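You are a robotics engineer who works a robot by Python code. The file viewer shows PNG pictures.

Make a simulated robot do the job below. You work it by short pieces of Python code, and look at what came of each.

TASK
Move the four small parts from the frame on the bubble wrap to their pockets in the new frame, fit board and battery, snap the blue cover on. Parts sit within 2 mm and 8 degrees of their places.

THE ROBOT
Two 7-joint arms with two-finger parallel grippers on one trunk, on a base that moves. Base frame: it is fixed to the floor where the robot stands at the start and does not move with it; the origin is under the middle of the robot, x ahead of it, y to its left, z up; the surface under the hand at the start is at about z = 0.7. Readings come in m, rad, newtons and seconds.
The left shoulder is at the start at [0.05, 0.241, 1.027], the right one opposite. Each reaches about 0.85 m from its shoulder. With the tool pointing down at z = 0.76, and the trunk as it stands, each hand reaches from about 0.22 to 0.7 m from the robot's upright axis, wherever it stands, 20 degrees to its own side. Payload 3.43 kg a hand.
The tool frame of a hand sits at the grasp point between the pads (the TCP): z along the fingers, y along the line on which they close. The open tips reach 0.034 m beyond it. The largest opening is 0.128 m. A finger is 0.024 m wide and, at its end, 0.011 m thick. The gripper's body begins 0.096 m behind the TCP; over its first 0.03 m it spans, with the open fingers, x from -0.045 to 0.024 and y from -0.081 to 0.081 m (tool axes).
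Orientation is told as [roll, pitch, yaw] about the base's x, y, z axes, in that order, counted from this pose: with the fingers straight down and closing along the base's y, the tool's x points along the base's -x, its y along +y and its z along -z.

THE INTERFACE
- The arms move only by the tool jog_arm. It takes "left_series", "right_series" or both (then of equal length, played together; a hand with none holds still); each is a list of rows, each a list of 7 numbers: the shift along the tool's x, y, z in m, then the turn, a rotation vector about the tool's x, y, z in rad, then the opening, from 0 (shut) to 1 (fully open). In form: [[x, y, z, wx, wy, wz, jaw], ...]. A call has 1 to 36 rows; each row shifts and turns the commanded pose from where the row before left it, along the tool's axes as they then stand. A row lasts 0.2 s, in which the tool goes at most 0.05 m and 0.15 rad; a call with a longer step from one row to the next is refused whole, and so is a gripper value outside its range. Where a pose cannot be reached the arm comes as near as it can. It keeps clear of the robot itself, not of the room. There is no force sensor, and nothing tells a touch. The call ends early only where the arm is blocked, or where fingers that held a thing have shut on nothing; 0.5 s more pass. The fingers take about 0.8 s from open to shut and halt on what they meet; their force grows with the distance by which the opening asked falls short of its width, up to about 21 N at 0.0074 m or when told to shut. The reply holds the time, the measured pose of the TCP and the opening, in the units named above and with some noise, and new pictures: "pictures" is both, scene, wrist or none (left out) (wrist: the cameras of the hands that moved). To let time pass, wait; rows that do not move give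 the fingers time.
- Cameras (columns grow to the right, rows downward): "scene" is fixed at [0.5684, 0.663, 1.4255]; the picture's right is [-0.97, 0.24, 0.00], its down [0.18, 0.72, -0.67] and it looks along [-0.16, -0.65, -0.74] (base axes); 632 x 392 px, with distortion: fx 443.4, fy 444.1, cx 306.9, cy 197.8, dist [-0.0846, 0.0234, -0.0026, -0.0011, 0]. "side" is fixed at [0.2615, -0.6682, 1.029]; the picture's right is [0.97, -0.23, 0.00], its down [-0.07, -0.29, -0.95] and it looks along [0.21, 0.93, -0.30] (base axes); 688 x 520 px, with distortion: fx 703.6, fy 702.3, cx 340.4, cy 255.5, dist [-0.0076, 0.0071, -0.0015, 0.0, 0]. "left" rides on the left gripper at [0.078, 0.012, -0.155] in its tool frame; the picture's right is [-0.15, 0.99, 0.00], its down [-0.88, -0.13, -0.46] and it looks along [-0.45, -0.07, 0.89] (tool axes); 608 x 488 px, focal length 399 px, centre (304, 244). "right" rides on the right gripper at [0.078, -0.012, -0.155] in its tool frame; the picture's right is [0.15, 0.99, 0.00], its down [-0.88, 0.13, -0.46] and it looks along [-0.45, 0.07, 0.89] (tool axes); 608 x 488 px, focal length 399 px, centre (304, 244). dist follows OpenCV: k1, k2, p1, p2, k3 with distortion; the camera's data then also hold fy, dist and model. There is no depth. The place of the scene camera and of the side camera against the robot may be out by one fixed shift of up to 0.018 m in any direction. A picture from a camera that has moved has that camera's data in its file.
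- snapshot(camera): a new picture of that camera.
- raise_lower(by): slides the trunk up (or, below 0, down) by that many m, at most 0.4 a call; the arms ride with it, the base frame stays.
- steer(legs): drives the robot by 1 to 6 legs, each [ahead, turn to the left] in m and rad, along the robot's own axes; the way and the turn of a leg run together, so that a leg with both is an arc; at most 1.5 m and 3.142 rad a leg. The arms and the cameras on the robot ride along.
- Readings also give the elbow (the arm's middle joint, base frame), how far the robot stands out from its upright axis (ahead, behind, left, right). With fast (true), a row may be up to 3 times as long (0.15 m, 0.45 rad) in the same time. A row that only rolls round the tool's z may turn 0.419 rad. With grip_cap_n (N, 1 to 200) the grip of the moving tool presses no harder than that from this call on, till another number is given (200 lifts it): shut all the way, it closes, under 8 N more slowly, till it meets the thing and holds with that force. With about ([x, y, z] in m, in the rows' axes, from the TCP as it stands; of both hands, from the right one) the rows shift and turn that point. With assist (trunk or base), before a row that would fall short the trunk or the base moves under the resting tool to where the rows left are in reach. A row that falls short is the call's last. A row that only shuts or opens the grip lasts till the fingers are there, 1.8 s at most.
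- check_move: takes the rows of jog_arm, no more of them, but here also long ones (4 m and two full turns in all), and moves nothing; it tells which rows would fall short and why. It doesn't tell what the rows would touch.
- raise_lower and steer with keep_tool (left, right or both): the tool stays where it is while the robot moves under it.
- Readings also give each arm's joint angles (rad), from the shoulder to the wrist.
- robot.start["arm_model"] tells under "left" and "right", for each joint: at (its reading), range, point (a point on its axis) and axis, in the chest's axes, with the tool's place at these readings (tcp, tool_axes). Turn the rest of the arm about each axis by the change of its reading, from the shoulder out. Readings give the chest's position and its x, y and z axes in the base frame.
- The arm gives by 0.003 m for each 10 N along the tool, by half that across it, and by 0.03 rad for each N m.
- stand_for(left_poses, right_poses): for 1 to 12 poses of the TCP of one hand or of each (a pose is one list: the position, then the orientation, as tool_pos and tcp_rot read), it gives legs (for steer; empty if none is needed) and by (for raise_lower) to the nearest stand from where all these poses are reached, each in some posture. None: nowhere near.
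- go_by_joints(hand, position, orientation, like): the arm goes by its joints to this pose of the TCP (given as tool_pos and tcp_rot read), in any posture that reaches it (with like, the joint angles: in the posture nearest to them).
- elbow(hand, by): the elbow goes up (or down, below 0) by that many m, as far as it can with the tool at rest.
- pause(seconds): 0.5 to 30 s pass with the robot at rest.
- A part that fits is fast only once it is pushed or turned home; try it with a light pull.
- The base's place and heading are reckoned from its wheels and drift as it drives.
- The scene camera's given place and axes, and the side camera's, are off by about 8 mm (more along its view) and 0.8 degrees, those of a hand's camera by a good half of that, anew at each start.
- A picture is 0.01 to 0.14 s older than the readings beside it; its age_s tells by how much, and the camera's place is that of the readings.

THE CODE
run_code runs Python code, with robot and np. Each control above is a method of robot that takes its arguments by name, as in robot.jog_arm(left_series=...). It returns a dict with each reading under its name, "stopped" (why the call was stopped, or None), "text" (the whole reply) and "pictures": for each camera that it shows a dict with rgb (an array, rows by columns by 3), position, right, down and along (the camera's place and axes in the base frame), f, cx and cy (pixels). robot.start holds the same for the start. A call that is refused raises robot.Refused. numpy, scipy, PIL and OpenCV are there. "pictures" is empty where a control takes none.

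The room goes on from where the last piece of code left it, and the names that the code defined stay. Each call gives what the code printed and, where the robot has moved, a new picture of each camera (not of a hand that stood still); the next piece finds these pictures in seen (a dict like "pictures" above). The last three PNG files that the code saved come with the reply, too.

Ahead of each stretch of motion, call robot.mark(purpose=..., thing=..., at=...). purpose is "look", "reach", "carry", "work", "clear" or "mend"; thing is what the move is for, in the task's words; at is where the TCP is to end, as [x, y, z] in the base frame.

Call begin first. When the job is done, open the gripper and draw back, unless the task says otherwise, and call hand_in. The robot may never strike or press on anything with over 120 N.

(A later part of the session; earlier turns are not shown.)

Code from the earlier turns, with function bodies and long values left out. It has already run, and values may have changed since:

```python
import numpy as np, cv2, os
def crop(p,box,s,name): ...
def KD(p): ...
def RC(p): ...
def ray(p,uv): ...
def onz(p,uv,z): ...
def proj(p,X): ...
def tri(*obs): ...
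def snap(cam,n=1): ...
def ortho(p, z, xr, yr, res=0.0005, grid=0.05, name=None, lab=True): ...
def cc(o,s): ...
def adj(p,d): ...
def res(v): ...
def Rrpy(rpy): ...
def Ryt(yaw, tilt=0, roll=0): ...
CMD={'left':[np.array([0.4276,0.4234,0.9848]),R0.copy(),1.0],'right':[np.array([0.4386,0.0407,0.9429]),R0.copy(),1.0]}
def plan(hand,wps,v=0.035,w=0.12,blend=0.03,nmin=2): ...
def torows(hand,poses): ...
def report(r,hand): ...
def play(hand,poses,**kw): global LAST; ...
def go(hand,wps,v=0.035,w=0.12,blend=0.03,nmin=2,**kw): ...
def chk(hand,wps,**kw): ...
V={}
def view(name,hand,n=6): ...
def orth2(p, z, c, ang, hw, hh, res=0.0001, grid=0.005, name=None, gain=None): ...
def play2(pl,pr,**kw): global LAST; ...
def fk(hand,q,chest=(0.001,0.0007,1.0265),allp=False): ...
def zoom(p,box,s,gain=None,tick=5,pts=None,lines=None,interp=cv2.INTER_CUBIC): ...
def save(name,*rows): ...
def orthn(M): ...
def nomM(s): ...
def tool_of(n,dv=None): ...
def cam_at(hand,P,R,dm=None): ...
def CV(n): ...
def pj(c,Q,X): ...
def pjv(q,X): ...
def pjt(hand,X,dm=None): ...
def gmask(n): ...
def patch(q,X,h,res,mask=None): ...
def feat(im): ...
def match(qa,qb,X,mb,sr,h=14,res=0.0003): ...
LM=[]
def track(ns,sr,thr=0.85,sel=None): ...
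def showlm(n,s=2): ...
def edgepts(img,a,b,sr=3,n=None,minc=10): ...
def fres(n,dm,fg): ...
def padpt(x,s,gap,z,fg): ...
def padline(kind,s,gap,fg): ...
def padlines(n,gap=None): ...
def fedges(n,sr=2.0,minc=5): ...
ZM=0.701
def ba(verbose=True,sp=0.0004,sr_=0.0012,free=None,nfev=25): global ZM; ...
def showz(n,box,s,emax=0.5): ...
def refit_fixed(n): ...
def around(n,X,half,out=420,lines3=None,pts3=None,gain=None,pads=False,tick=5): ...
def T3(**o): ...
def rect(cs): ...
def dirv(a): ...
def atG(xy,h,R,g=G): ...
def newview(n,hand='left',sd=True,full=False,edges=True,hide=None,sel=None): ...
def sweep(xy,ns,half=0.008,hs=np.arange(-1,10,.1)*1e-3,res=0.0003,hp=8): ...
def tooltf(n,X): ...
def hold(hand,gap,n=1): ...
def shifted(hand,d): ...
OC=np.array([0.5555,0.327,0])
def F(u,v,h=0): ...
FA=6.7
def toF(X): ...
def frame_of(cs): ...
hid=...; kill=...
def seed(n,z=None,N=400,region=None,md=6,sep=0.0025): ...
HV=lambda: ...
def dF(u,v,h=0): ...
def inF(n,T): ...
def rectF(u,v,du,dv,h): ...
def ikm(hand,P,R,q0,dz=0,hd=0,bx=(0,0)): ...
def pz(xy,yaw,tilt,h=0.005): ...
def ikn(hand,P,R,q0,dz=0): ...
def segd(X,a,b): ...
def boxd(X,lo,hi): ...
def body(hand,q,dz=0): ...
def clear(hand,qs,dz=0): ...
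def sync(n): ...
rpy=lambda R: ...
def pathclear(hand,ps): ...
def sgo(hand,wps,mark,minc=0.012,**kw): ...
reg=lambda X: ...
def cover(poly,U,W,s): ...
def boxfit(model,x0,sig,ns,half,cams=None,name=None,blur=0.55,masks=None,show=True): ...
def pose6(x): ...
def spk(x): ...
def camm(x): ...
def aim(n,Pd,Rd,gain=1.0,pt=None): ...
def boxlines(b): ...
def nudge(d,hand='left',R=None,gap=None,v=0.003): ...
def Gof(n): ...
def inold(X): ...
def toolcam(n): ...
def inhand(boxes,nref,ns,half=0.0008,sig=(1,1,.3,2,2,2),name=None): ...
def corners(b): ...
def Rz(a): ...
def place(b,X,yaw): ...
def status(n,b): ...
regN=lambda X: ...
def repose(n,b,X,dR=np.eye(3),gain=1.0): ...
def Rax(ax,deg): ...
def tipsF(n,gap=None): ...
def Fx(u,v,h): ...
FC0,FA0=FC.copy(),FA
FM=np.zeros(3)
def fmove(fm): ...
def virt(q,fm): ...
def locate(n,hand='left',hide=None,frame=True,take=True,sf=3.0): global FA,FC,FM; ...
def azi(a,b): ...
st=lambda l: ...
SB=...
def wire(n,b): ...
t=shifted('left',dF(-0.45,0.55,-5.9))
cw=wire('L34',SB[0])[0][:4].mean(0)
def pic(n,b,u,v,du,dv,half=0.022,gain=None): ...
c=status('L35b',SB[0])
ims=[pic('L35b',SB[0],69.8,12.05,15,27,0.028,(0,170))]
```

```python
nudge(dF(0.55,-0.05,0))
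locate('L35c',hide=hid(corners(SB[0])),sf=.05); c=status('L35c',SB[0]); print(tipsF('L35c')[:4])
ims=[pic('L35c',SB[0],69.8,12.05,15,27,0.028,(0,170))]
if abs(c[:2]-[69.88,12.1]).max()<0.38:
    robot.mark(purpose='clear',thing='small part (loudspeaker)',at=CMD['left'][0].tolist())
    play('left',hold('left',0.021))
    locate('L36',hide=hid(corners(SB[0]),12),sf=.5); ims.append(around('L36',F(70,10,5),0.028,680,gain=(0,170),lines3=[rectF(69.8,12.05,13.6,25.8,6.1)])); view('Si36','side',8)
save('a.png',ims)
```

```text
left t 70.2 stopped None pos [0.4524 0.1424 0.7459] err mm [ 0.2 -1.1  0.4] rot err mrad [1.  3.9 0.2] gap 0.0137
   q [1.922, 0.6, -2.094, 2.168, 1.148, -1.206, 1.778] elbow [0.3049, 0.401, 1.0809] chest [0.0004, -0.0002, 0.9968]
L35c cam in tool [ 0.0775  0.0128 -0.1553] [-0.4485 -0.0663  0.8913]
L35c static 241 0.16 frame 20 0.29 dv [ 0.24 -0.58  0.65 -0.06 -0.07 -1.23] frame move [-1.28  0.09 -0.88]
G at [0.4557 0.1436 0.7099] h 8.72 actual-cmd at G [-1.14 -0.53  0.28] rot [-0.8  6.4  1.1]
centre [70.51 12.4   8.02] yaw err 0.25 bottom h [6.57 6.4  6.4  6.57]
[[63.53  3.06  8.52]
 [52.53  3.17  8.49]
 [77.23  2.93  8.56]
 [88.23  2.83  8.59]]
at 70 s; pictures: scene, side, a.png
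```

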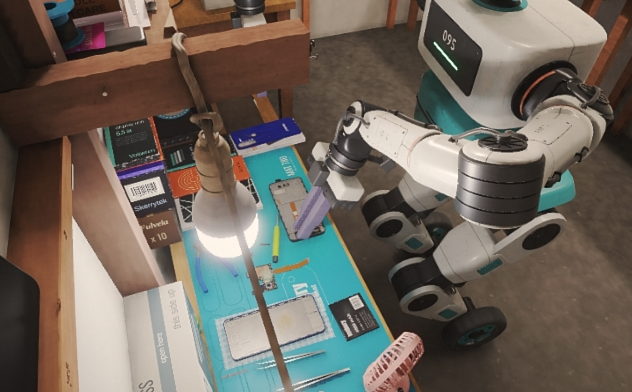

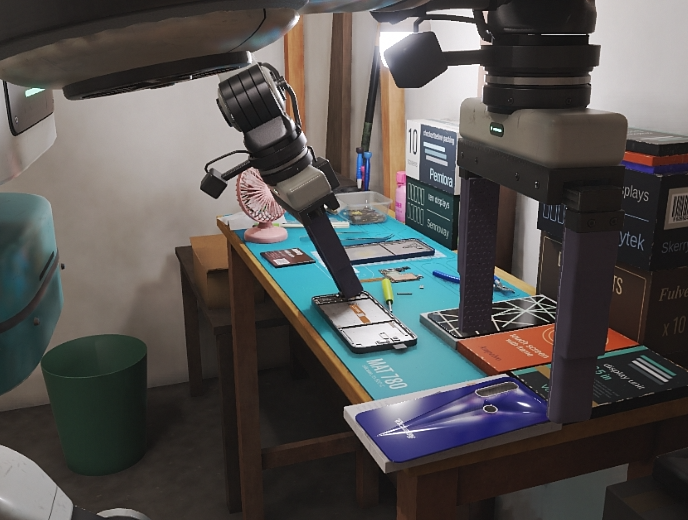

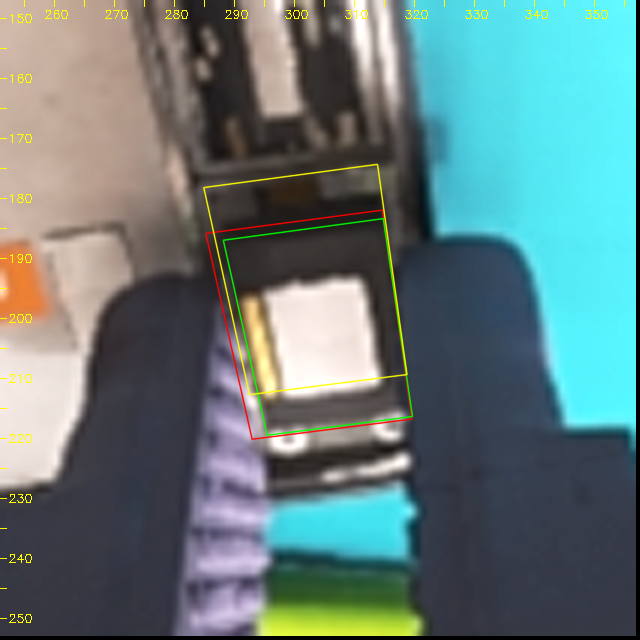

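```python
def steps(ds,hand='left',**kw):
    p,R,j=CMD[hand]; ps=[(p+np.array(d),R,j) for d in ds]; return play(hand,ps+[ps[-1]],**kw)
steps([dF(-0.6,-0.25,1.2),dF(-0.6,-0.25,-0.2)])
locate('L35d',hide=hid(corners(SB[0])),sf=.05); c=status('L35d',SB[0]); print(tipsF('L35d')[:4])
ims=[pic('L35d',SB[0],69.8,12.05,15,27,0.028,(0,170))]
if abs(c[:2]-[69.88,12.1]).max()<0.4:
    robot.mark(purpose='clear',thing='small part (loudspeaker)',at=CMD['left'][0].tolist())
    play('left',hold('left',0.021))
    locate('L36',hide=hid(corners(SB[0]),12),sf=.5); ims.append(around('L36',F(70,10,5),0.028,680,gain=(0,170),lines3=[rectF(69.8,12.05,13.6,25.8,6.1)])); view('Si36','side',8)
save('a.png',ims)
```

```text
left t 71.0 stopped None pos [0.4524 0.1421 0.7459] err mm [ 0.4 -0.8  0.6] rot err mrad [ 0.   4.8 -1.2] gap 0.0137
   q [1.92, 0.6, -2.093, 2.169, 1.147, -1.206, 1.778] elbow [0.3023, 0.4019, 1.0829] chest [0.0003, -0.0002, 0.9969]
L35d cam in tool [ 0.0779  0.0126 -0.1551] [-0.4502 -0.0654  0.8905]
L35d static 242 0.17 frame 21 0.27 dv [ 0.2  -0.82  0.74 -0.    0.08 -1.31] frame move [-1.27  0.1  -0.88]
G at [0.4557 0.143  0.7099] h 8.73 actual-cmd at G [-0.97 -0.49  0.5 ] rot [-1.2  5.6  0.5]
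centre [69.92 12.32  8.05] yaw err 0.21 bottom h [6.58 6.44 6.43 6.58]
[[62.94  2.98  8.54]
 [51.94  3.08  8.51]
 [76.64  2.85  8.57]
 [87.64  2.76  8.6 ]]
left t 71.8 stopped None pos [0.4524 0.1423 0.7459] err mm [ 0.4 -0.6  0.6] rot err mrad [ 0.9  4.9 -0.8] gap 0.0208
   q [1.92, 0.6, -2.093, 2.169, 1.147, -1.208, 1.778] elbow [0.3023, 0.4019, 1.0829] chest [0.0004, -0.0002, 0.9969]
L36 cam in tool [ 0.0779  0.0127 -0.1552] [-0.45   -0.0661  0.8905]
L36 static 243 0.18 frame 19 0.29 dv [ 0.32 -0.58  0.67 -0.11  0.1  -1.25] frame move [-1.23  0.12 -0.83]
G at [0.4557 0.1435 0.7099] h 8.74 actual-cmd at G [-0.98 -0.01  0.5 ] rot [-1.1  5.8  0.7]
at 72 s; pictures: scene, left, side, a.png
```

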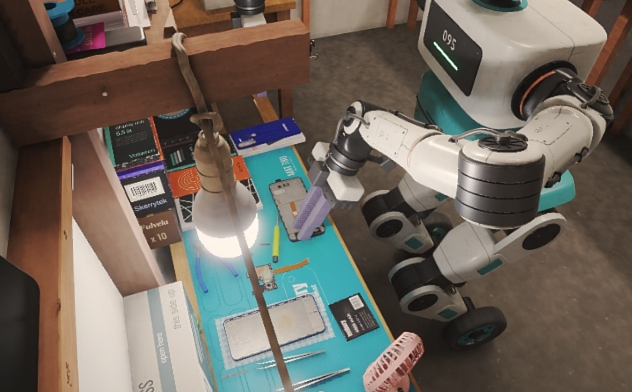

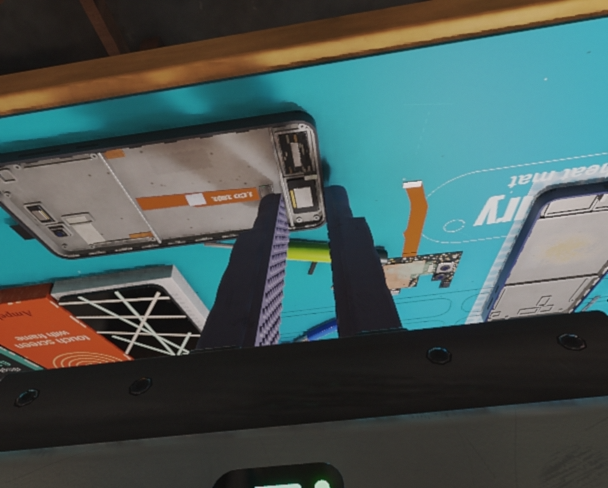

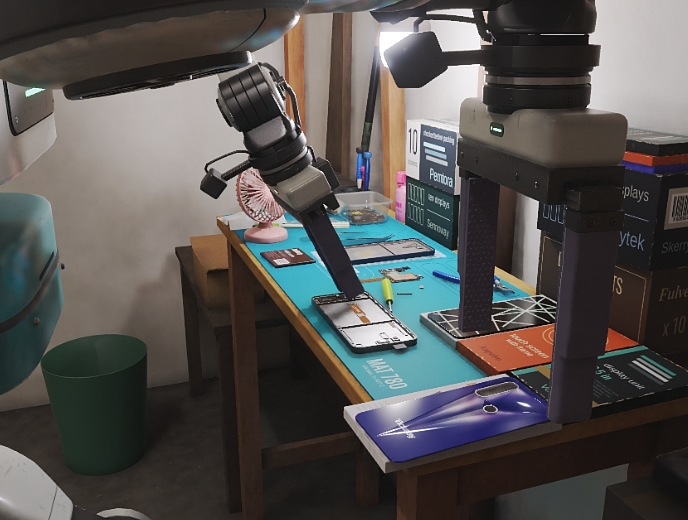

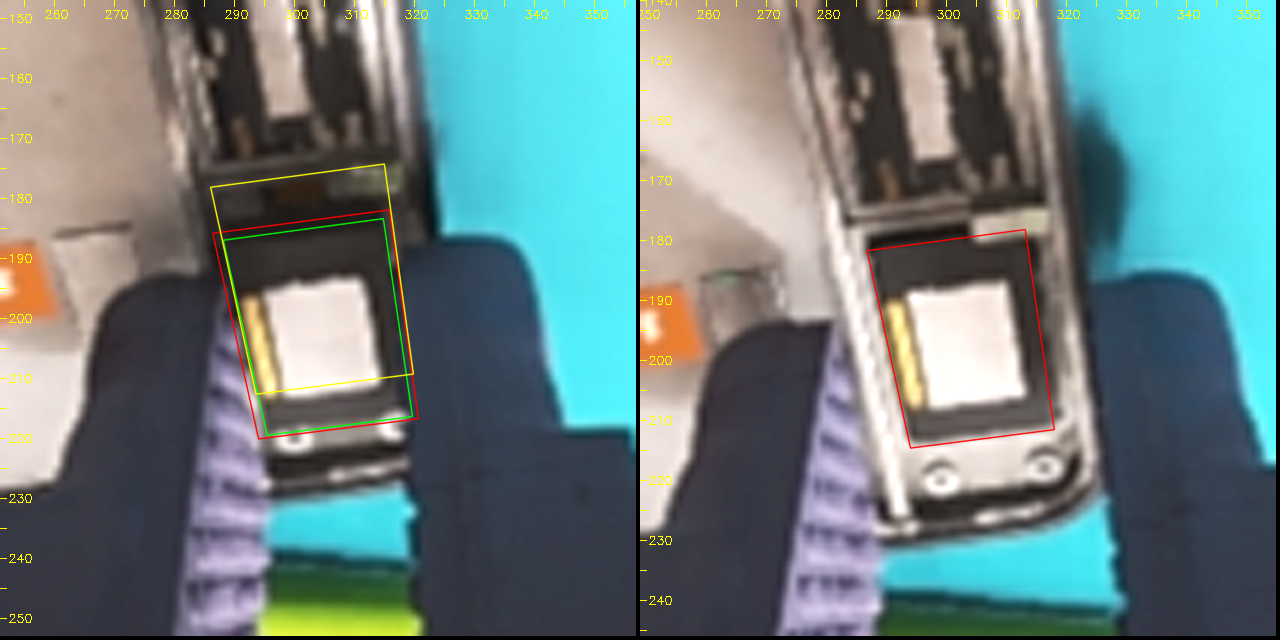

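```python
kill(F(69.8,12),0.018)
BC=np.array([0.5565,0.2215,0]); BA=3.0
save('a.png',[orth2(CV(n),ZM+.001,BC,BA,0.035,0.03,0.0001) for n in('L23','L2')],[orth2(CV(n),ZM+.001,BC,BA,0.035,0.03,0.0001) for n in('L29','R1')])
def CVF(n):
    """camera of an earlier view, moved along with the new frame"""
    q=virt(CV(n),V[n].get('FM',np.zeros(3))); Z,c=fmove(FM); r=dict(q); r['position']=c+Z@(q['position']-FC0)
    for k in('right','down','along'): r[k]=Z@q[k]
    return r
save('b.png',[orth2(CVF(n),ZM+.004,F(-50,0),FA-90,0.04,0.036,0.00011,gain=g) for n,g in(('L21',(40,200)),('R1',(70,220)))],[orth2(CVF(n),ZM+.004,F(-50,0),FA-90,0.04,0.036,0.00011,gain=g) for n,g in(('L33',(40,200)),)]+[orth2(CV('L13'),ZM+.005,OC+0.05*dirv(4.6),4.6,0.04,0.036,0.00011)])
save('c.png',showz('L23',(10,70,180,215),7))
```

```text
at 72 s; pictures: a.png, b.png, c.png
```

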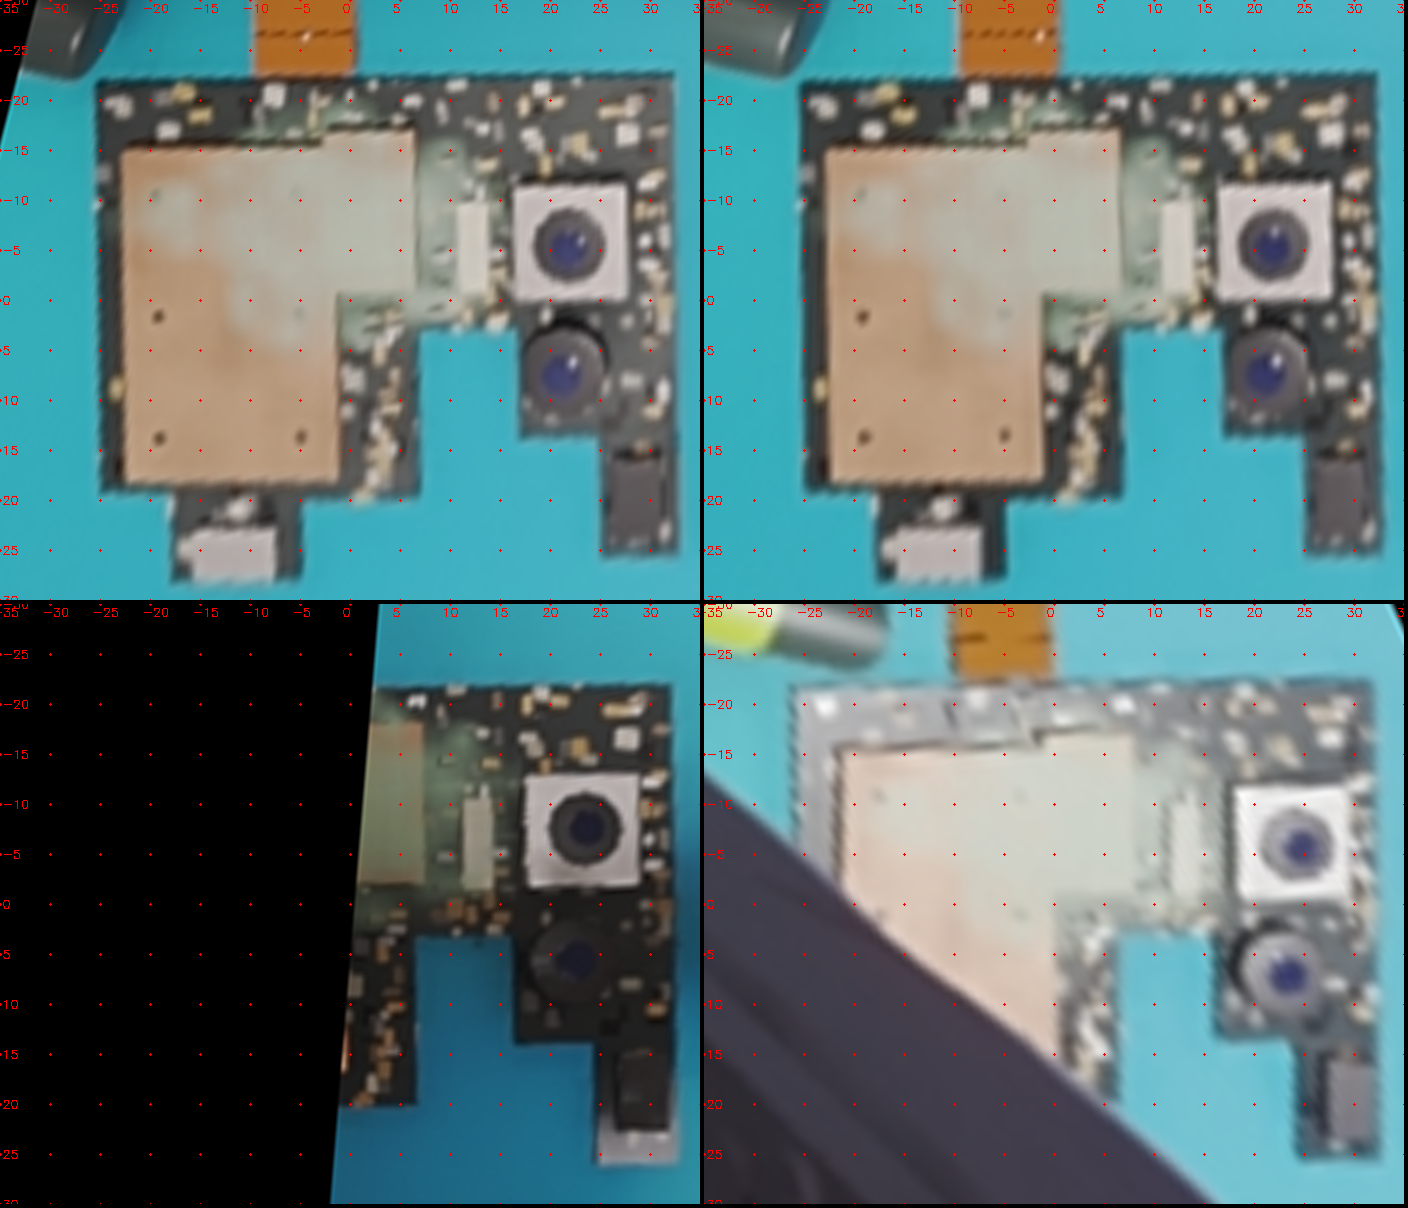

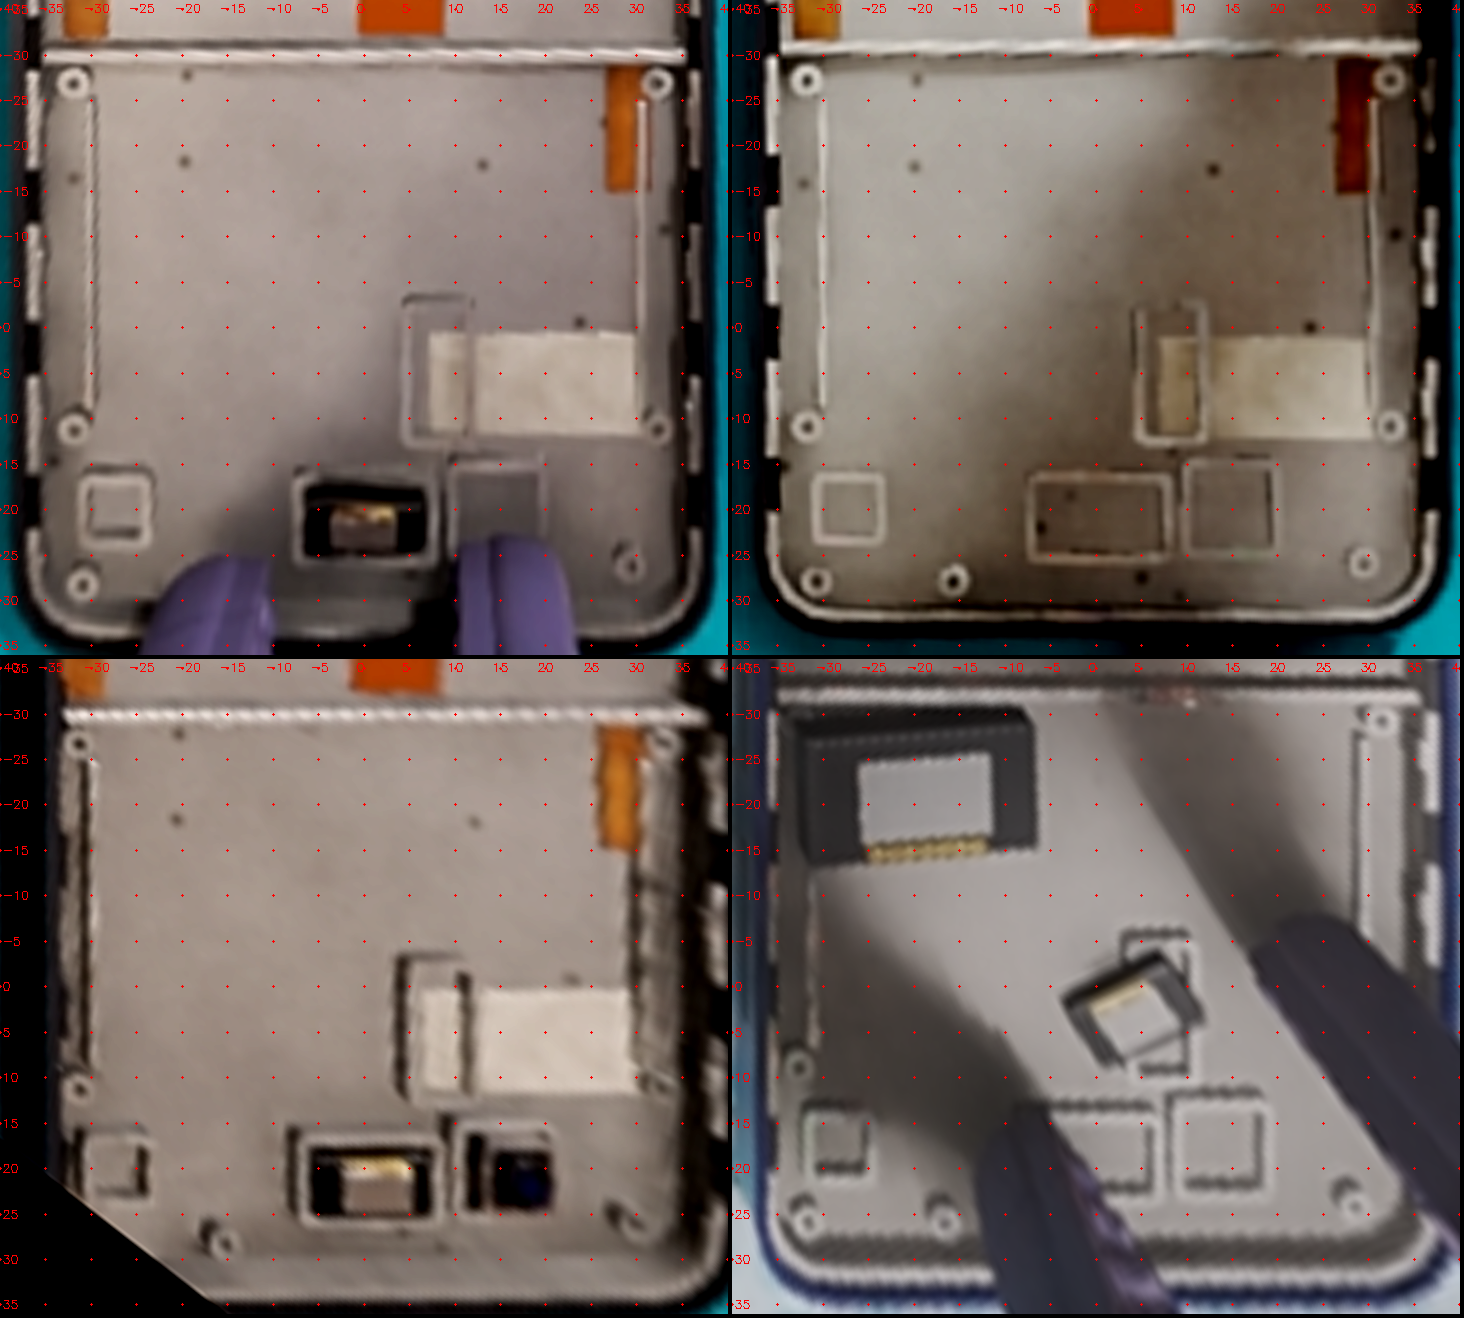

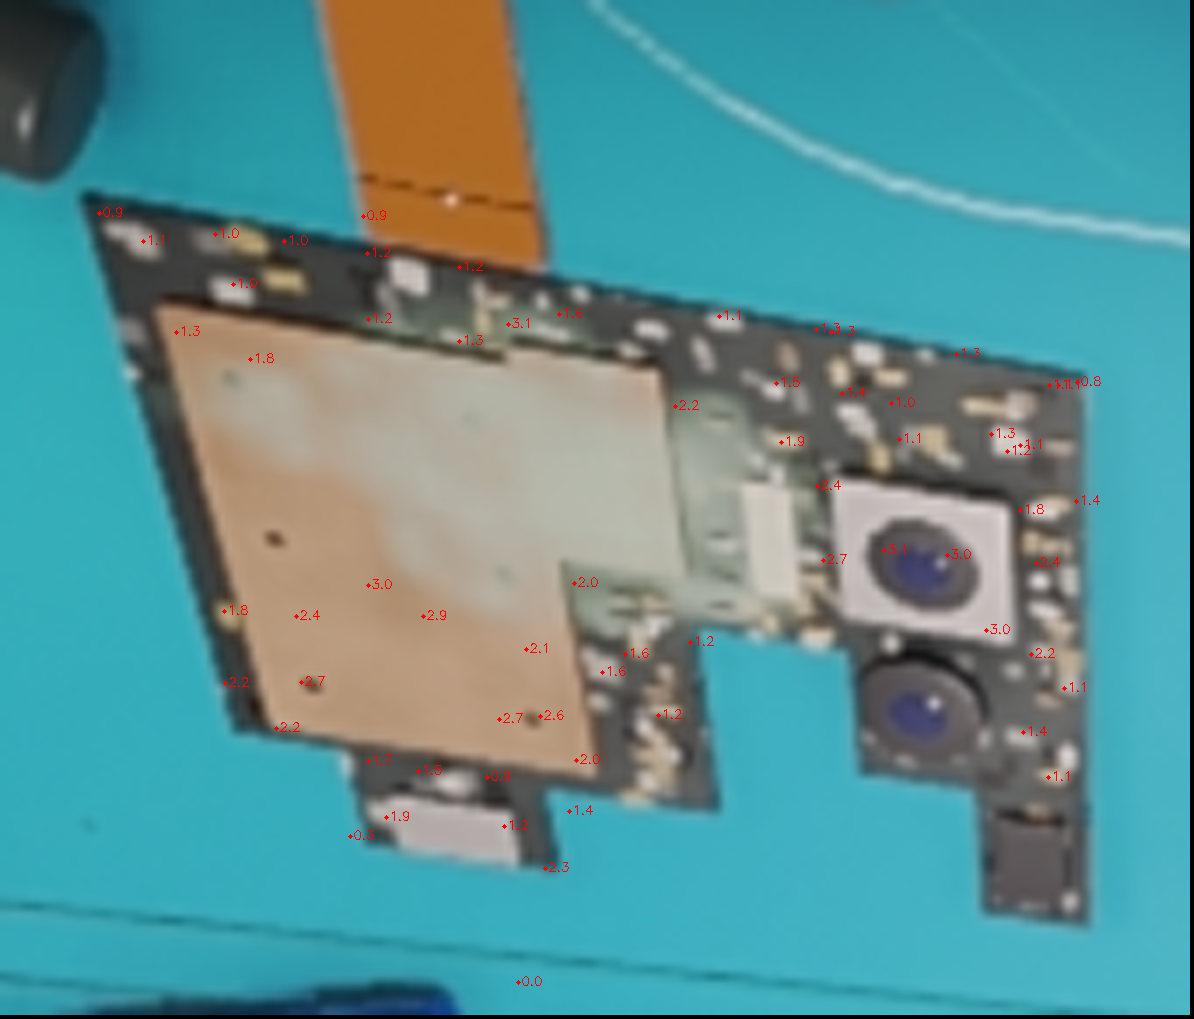

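```python
BA=3.6; B0=BC+0.0037*dirv(93)-0.0217*dirv(3.6)   # middle of the board's flex-side edge
def Bw(s,l,h=1.0): return B0+s*1e-3*dirv(BA)+l*1e-3*dirv(BA+90)+[0,0,ZM+h*1e-3]
OUT=[(0,-28.8),(0,28.8),(47.5,28.8),(47.5,21.2),(35.5,21.2),(35.5,13.0),(24.8,13.0),(24.8,3.1),(41.5,3.1),(41.5,-8.9),(49.7,-8.9),(49.7,-21.8),(41,-21.8),(41,-28.8),(0,-28.8)]
Rg=Ryt(BA,3); g=Bw(12,0)
robot.mark(purpose='reach',thing='board',at=atG(g,.0003,Rg).tolist())
sgo('left',[(shifted('left',[0,0,0.02]),None,None),(atG(g-[.008,.006,0],.022,Rg),Rg,0.067),(atG(g,.008,Rg),Rg,0.067)],None,v=0.025,w=0.1)
locate('L37',sf=.3); print(tipsF('L37')[:,2])
ow=[Bw(*o) for o in OUT]; print((tooltf('L37',[Bw(0,-28.8),Bw(41,-28.8),Bw(0,28.8),Bw(47,28.8)])*1e3).round(1))
save('a.png',around('L37',Bw(15,0),0.055,1100,pads=True,lines3=[ow]))
```

```text
end q [ 1.79  0.61 -1.98  1.39  1.76 -1.29  0.79] {'bulb': 0.021, 'socket': 0.059, 'beam': 0.114, 'fan': 0.153, 'boxes': 0.085, 'post': 0.092, 'bottle': 0.111}
9 every row is in reach
left t 74.2 stopped None pos [0.5568 0.2255 0.7441] err mm [0.2 0.3 0.1] rot err mrad [-2.3  5.2 -2.9] gap 0.0677
   q [1.801, 0.599, -2.004, 1.381, 1.789, -1.281, 0.777] elbow [0.3119, 0.4011, 1.0477] chest [-0.0005, -0.0007, 0.9975]
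L37 cam in tool [ 0.077   0.0111 -0.1547] [-0.4501 -0.0664  0.8905]
L37 static 116 0.26 frame 11 0.71 dv [ 0.01  0.64  0.11 -0.66  0.19  1.18] frame move [-1.03 -0.12 -0.83]
G at [0.5461 0.225  0.7089] h 7.73 actual-cmd at G [-0.55  0.41 -0.27] rot [-2.4  6.2 -1.4]
[7.69 7.71 7.56 7.54 8.8  8.82 8.66 8.64]
[[ 23.5 -29.2  40.5]
 [-17.4 -29.2  42.3]
 [ 23.6  28.4  40.3]
 [-23.3  28.4  42.5]]
at 74 s; pictures: scene, left, side, a.png
```

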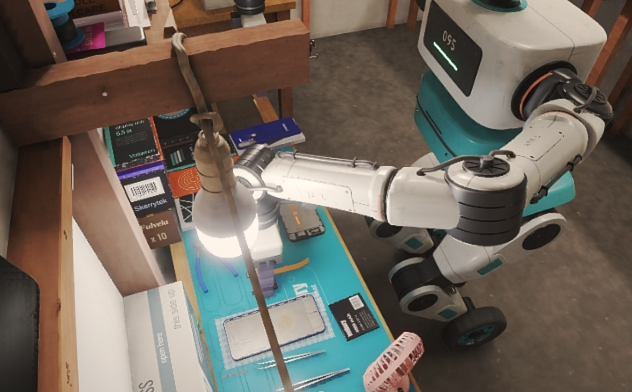

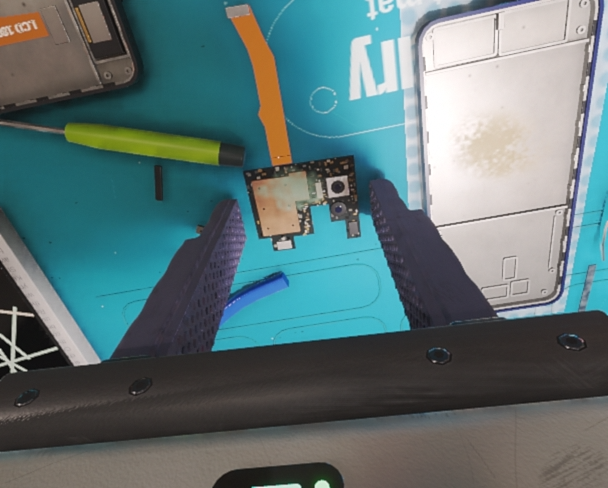

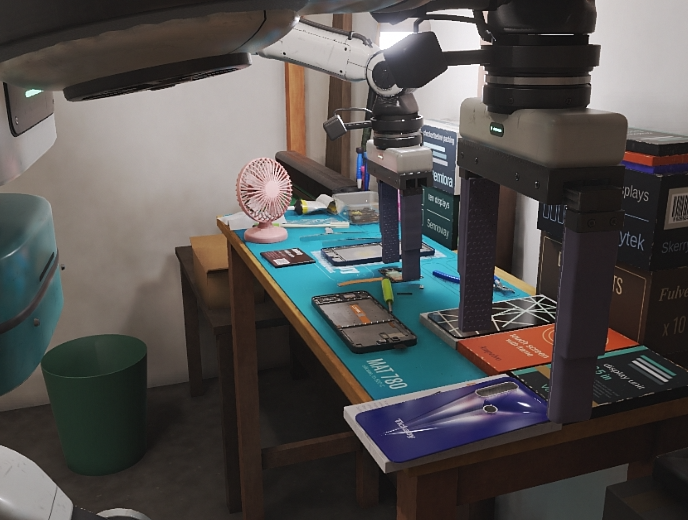

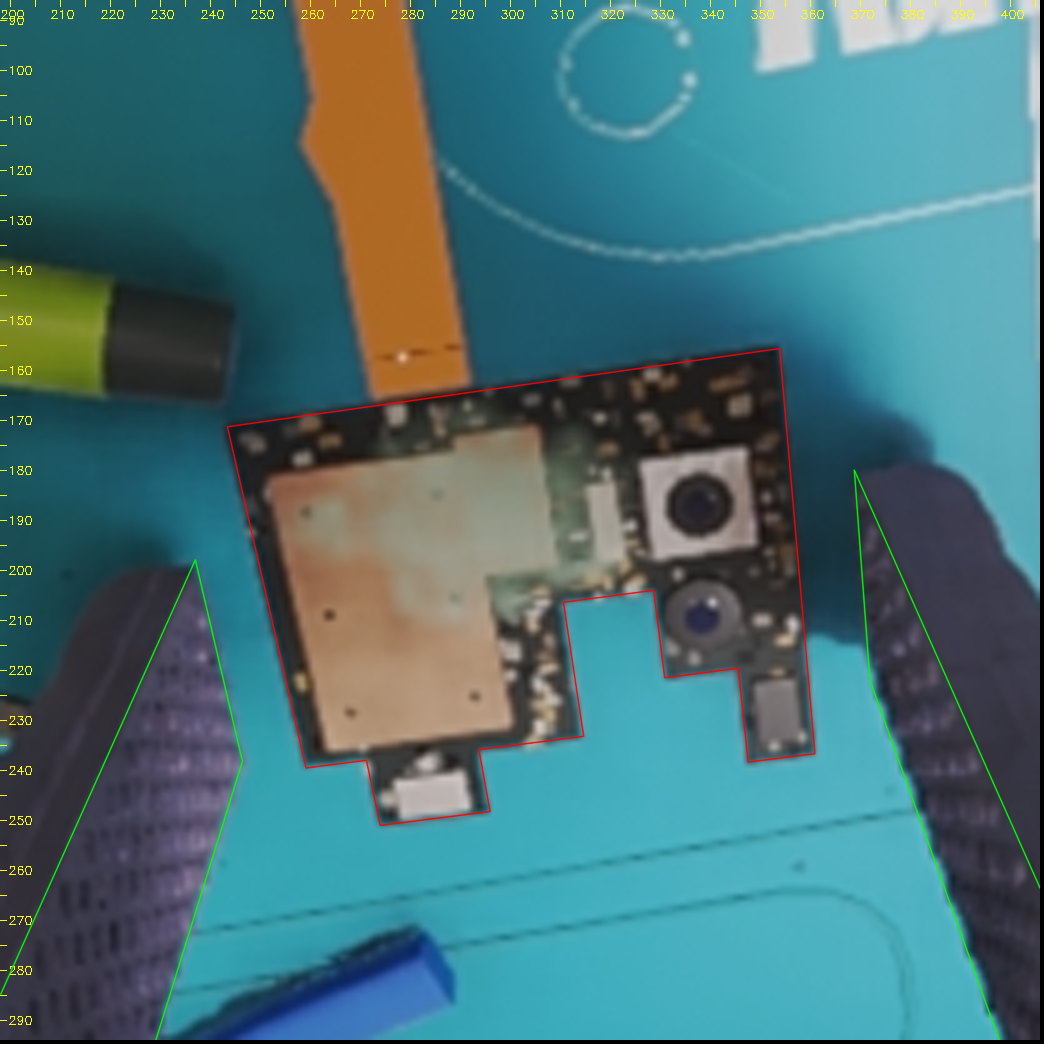

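```python
FM=np.array([-1.25,0.09,-0.78]); FC=fmove(FM)[1]; FA=FA0+FM[2]
t=atG(g,-0.0003,Rg)
go('left',[(t,Rg,None)],v=0.003)
locate('L38',frame=False); h=tipsF('L38')[:,2]; print(h)
if h[:4].max()<0.85:
    play('left',hold('left',0.0),grip_cap_n=5)
    for l in LM:
        d=l['X']-B0; s_,l_=d@dirv(BA),d@dirv(BA+90)
        if (-0.005<s_<0.055 and abs(l_)<0.034) or (-0.078<s_<0 and -0.026<l_<0.002): l['dead']=True; l['grp']='board'
    locate('L39',frame=False); print(tipsF('L39')[:,2])
    save('a.png',around('L39',Bw(15,0),0.045,1000,pads=True,lines3=[ow]))
```

```text
left t 75.4 stopped None pos [0.556  0.2254 0.7379] err mm [-0.6  0.2  2.2] rot err mrad [-1.3  4.3 -1.9] gap 0.0677
   q [1.789, 0.595, -2.005, 1.379, 1.78, -1.271, 0.782] elbow [0.3111, 0.4011, 1.0487] chest [-0.0008, -0.0008, 0.9976]
L38 cam in tool [ 0.0773  0.0109 -0.1544] [-0.452  -0.0662  0.8896]
L38 static 112 0.25 frame 0 None dv [ 0.45  0.49  0.09 -0.55  0.32  1.46] frame move [-1.25  0.09 -0.78]
G at [0.5459 0.2247 0.7025] h 1.33 actual-cmd at G [-0.73  0.13  1.63] rot [-0.5  3.2 -0.6]
[1.23 1.23 1.21 1.21 2.41 2.41 2.39 2.38]
at 75 s; pictures: scene, left, side
```

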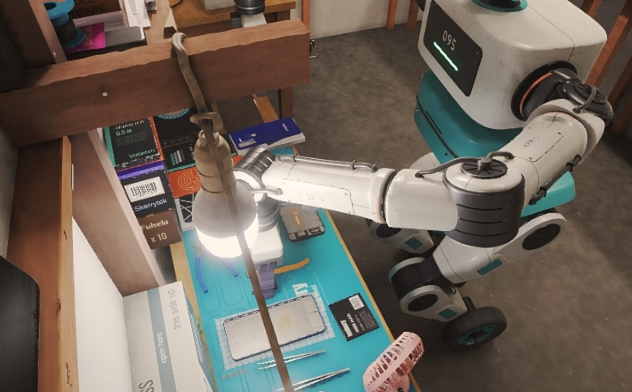

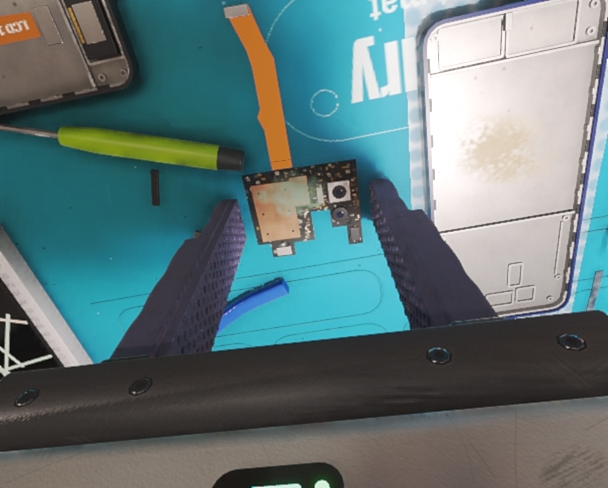

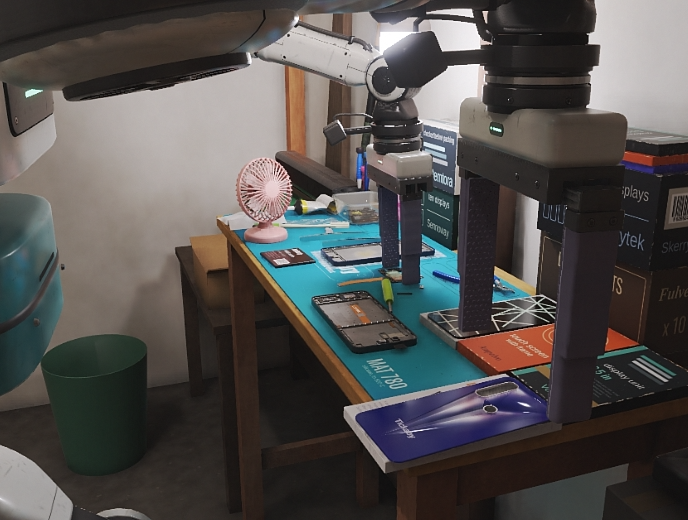

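```python
play('left',hold('left',0.0),grip_cap_n=5)
for l in LM:
    d=l['X']-B0; s_,l_=d@dirv(BA),d@dirv(BA+90)
    if (-0.005<s_<0.055 and abs(l_)<0.034) or (-0.078<s_<0 and -0.026<l_<0.002): l['dead']=True; l['grp']='board'
locate('L39',frame=False); print(tipsF('L39')[:,2])
save('a.png',around('L39',Bw(15,0),0.045,1000,pads=True,lines3=[ow]))
```

```text
left t 76.8 stopped None pos [0.5565 0.2239 0.7372] err mm [-0.1 -1.3  1.5] rot err mrad [ 1.7  4.5 -3.7] gap 0.0576
   q [1.789, 0.593, -2.005, 1.377, 1.78, -1.272, 0.782] elbow [0.3111, 0.3951, 1.046] chest [-0.0008, -0.0008, 0.9975]
L39 cam in tool [ 0.0762  0.0127 -0.1557] [-0.4508 -0.0681  0.89  ]
L39 static 55 0.15 frame 0 None dv [-0.65 -0.23 -0.2  -0.02  0.57  0.05] frame move [-1.25  0.09 -0.78]
G at [0.5459 0.2239 0.7028] h 1.63 actual-cmd at G [-0.72 -0.64  1.93] rot [-0.6  5.  -1.6]
[1.53 1.53 1.52 1.51 2.67 2.67 2.65 2.65]
at 77 s; pictures: scene, left, side, a.png
```

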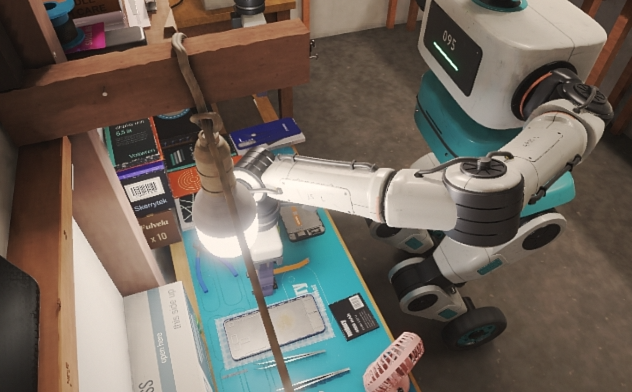

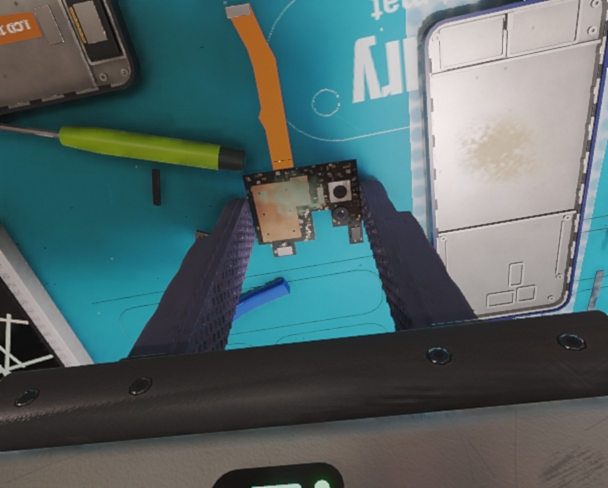

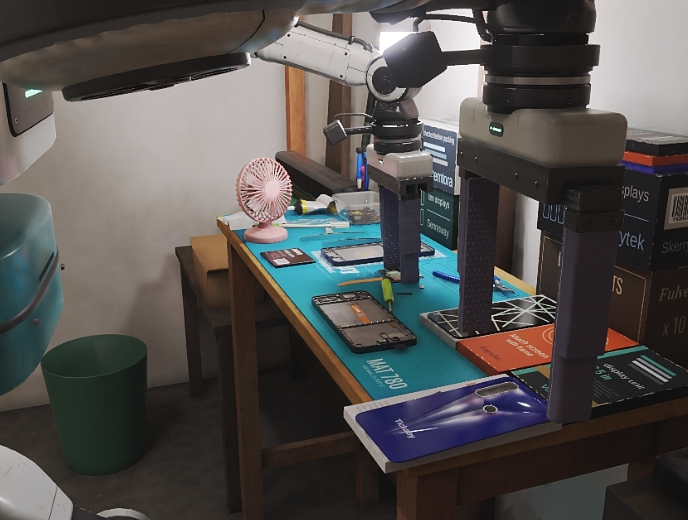

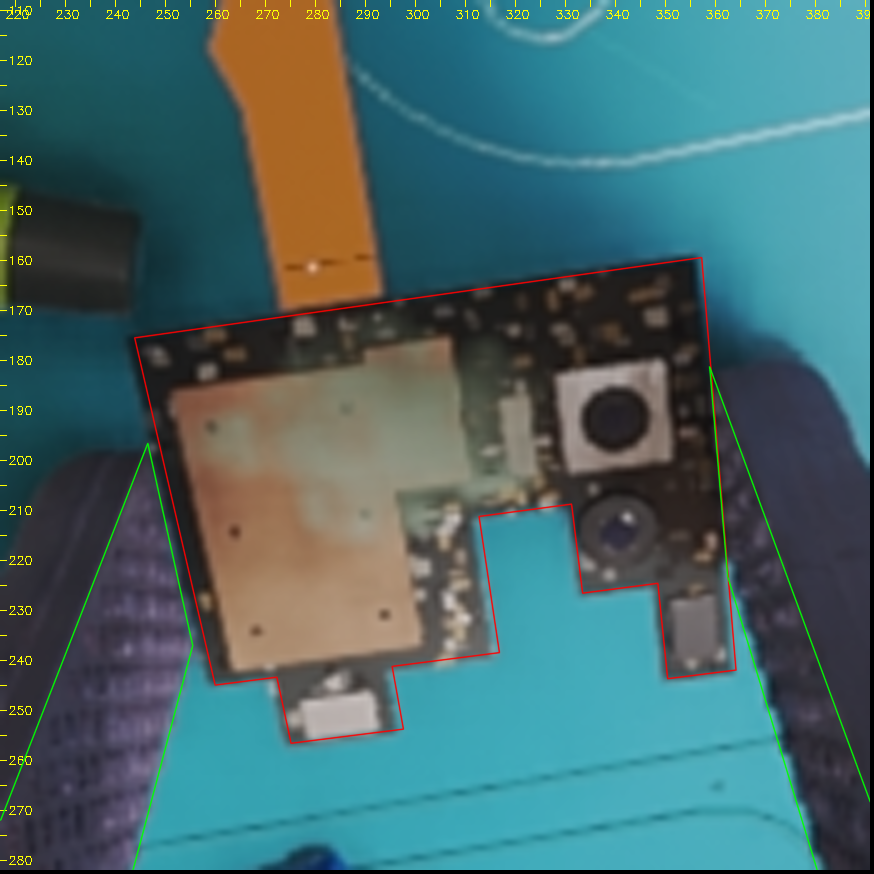

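```python
P,R=tool_of('L39'); Bb=((Bw(0,-0.25)-P)@R,R.T@Rz(BA))   # board origin and axes in the tool
def Bt_(s,l,b=None): b=b or Bb; return b[0]+b[1]@[s*1e-3,l*1e-3,0]
def bhide(): return hid([Bt_(*o) for o in OUT],6)+hid([Bt_(*o) for o in[(0,-15),(0,-2),(-72,-22),(-72,-5),(-45,0)]],6)
robot.mark(purpose='carry',thing='board to its bay in the new frame',at=(F(-45,0.2,8.5)+[0,0,0.034]).tolist())
go('left',[(shifted('left',[-0.001,-0.001,0.014]),None,None)],v=0.006)
locate('L40',frame=False,hide=bhide()); view('Si40','side',6)
P,R=tool_of('L40')
save('a.png',[zoom(V[n],(200,0,400,270),3,lines=[pjt('left',[Bt_(*o) for o in OUT])]) for n in('L39','L40')])
save('b.png',around('Si40',Bw(-10,0,8),0.07,900,lines3=[[P+R@Bt_(*o) for o in OUT]]))
```

```text
left t 78.2 stopped None pos [0.5555 0.2247 0.7497] err mm [-0.1  0.5  0. ] rot err mrad [-0.3  5.3 -0.8] gap 0.058
   q [1.808, 0.602, -1.993, 1.391, 1.785, -1.297, 0.785] elbow [0.3087, 0.4025, 1.0527] chest [-0.0005, -0.0007, 0.9975]
L40 cam in tool [ 0.0777  0.0121 -0.1545] [-0.4534 -0.0664  0.8889]
L40 static 62 0.12 frame 0 None dv [-0.06 -0.71  0.43 -0.65  0.83  0.21] frame move [-1.25  0.09 -0.78]
G at [0.5446 0.224  0.7149] h 13.71 actual-cmd at G [-1.06  0.38  0.01] rot [ 0.5  3.2 -1.4]
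at 78 s; pictures: scene, left, side, a.png, b.png
```

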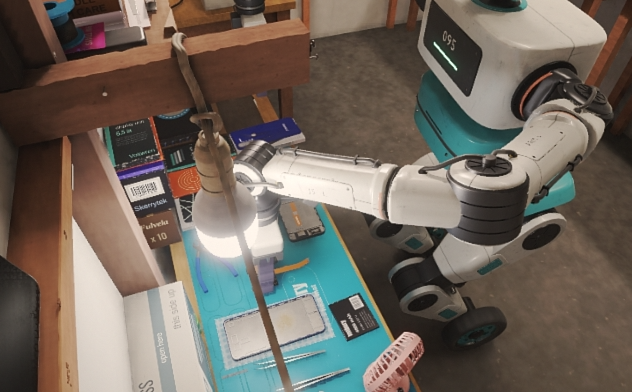

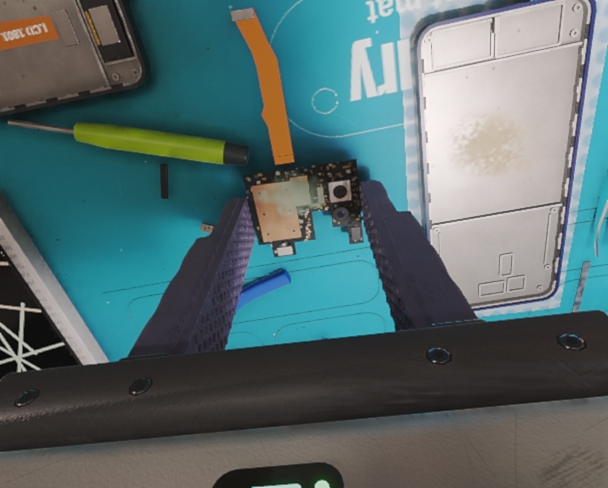

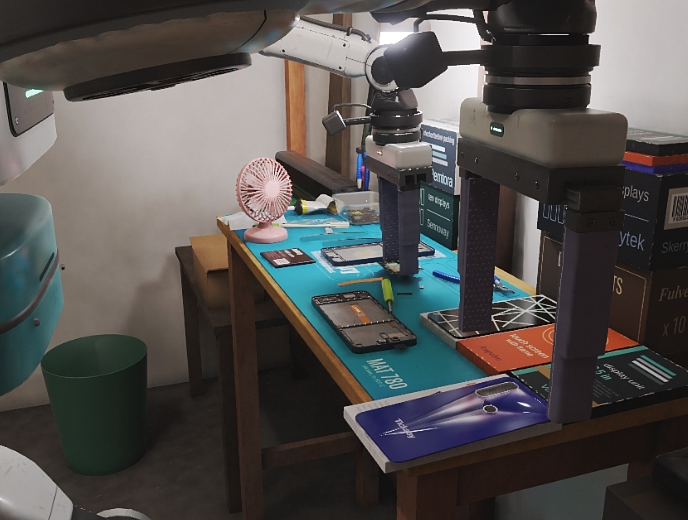

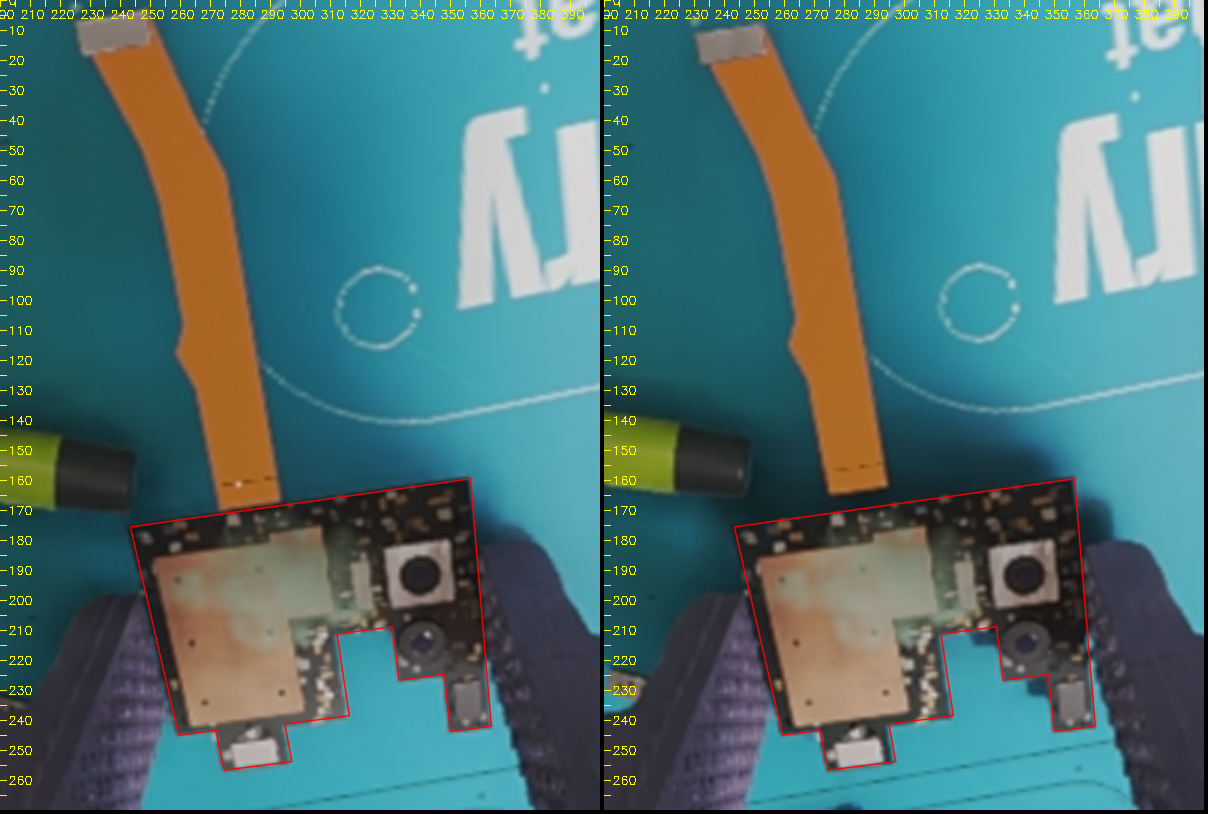

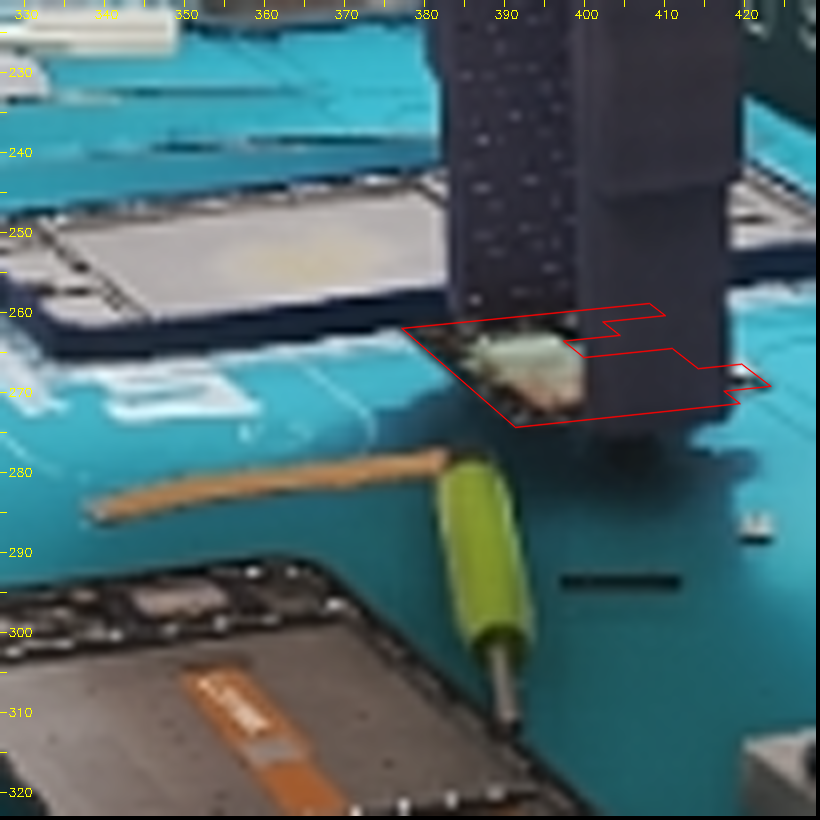

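```python
def bhide(): return hid([Bt_(*o) for o in OUT],6)
t,Rd=place(Bb,F(-22.2,0.2,15),FA-90); print(np.degrees(rpy(Rd)))
sgo('left',[(shifted('left',[-0.012,-0.02,0.02]),None,None),(t+[0,0,0.018],Rd,None),(t,Rd,None)],None,w=0.13)
locate('L41',hide=bhide(),sf=.5); view('Si41','side',6)
def bstat(n):
    c=inF(n,[Bt_(0,0),Bt_(0,-28.8),Bt_(0,28.8),Bt_(47,28.8),Bt_(41,-28.8),Bt_(24,0)]); P,R=tool_of(n); B=R@Bb[1]; ye=np.degrees(np.arctan2(B[1,1],B[0,1]))-FA
    print(c,'yaw err',round(ye,2),'tips',tipsF(n)[:4,2]); return c[5],ye
bstat('L41')
def bpic(n): return around(n,F(-45,0,8),0.05,1000,lines3=[[F(-21.45-s,0.2+l,4.1) for s,l in OUT],([tool_of(n)[0]+tool_of(n)[1]@Bt_(*o) for o in OUT],(0,255,0))])
save('a.png',bpic('L41'))
save('b.png',orth2(CV('L41'),ZM+.003,F(0,0),FA,0.09,0.045,0.000125))
```

```text
[ -0.01454457  -2.71431663 -84.17373619]
end q [ 1.75  0.29 -1.84  1.58  1.76 -1.31 -0.23] {'bulb': 0.028, 'socket': 0.061, 'beam': 0.104, 'fan': 0.163, 'boxes': 0.093, 'post': 0.097, 'bottle': 0.119}
16 every row is in reach
left t 81.9 stopped None pos [0.4639 0.0302 0.7531] err mm [-0.2  0.3  1.6] rot err mrad [-1.   3.7  0.9] gap 0.058
   q [1.761, 0.295, -1.847, 1.573, 1.772, -1.307, -0.241] elbow [0.3476, 0.312, 1.052] chest [0.0005, 0.0019, 0.9981]
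L41 cam in tool [ 0.078   0.0129 -0.1542] [-0.451  -0.0659  0.89  ]
L41 static 127 0.09 frame 37 0.34 dv [-1.04 -0.46  0.39 -1.38  0.29 -0.33] frame move [-1.33  0.16 -0.69]
G at [0.4631 0.0413 0.7177] h 16.47 actual-cmd at G [-0.05  1.3   0.84] rot [-2.5  3.3  1.9]
[[-20.98   0.3   15.81]
 [-20.99 -28.5   15.91]
 [-20.97  29.1   15.71]
 [-67.97  29.12  15.81]
 [-61.99 -28.48  16.  ]
 [-44.98   0.31  15.86]] yaw err 0.02 tips [16.47 16.51 16.25 16.21]
at 82 s; pictures: scene, left, side, a.png, b.png
```

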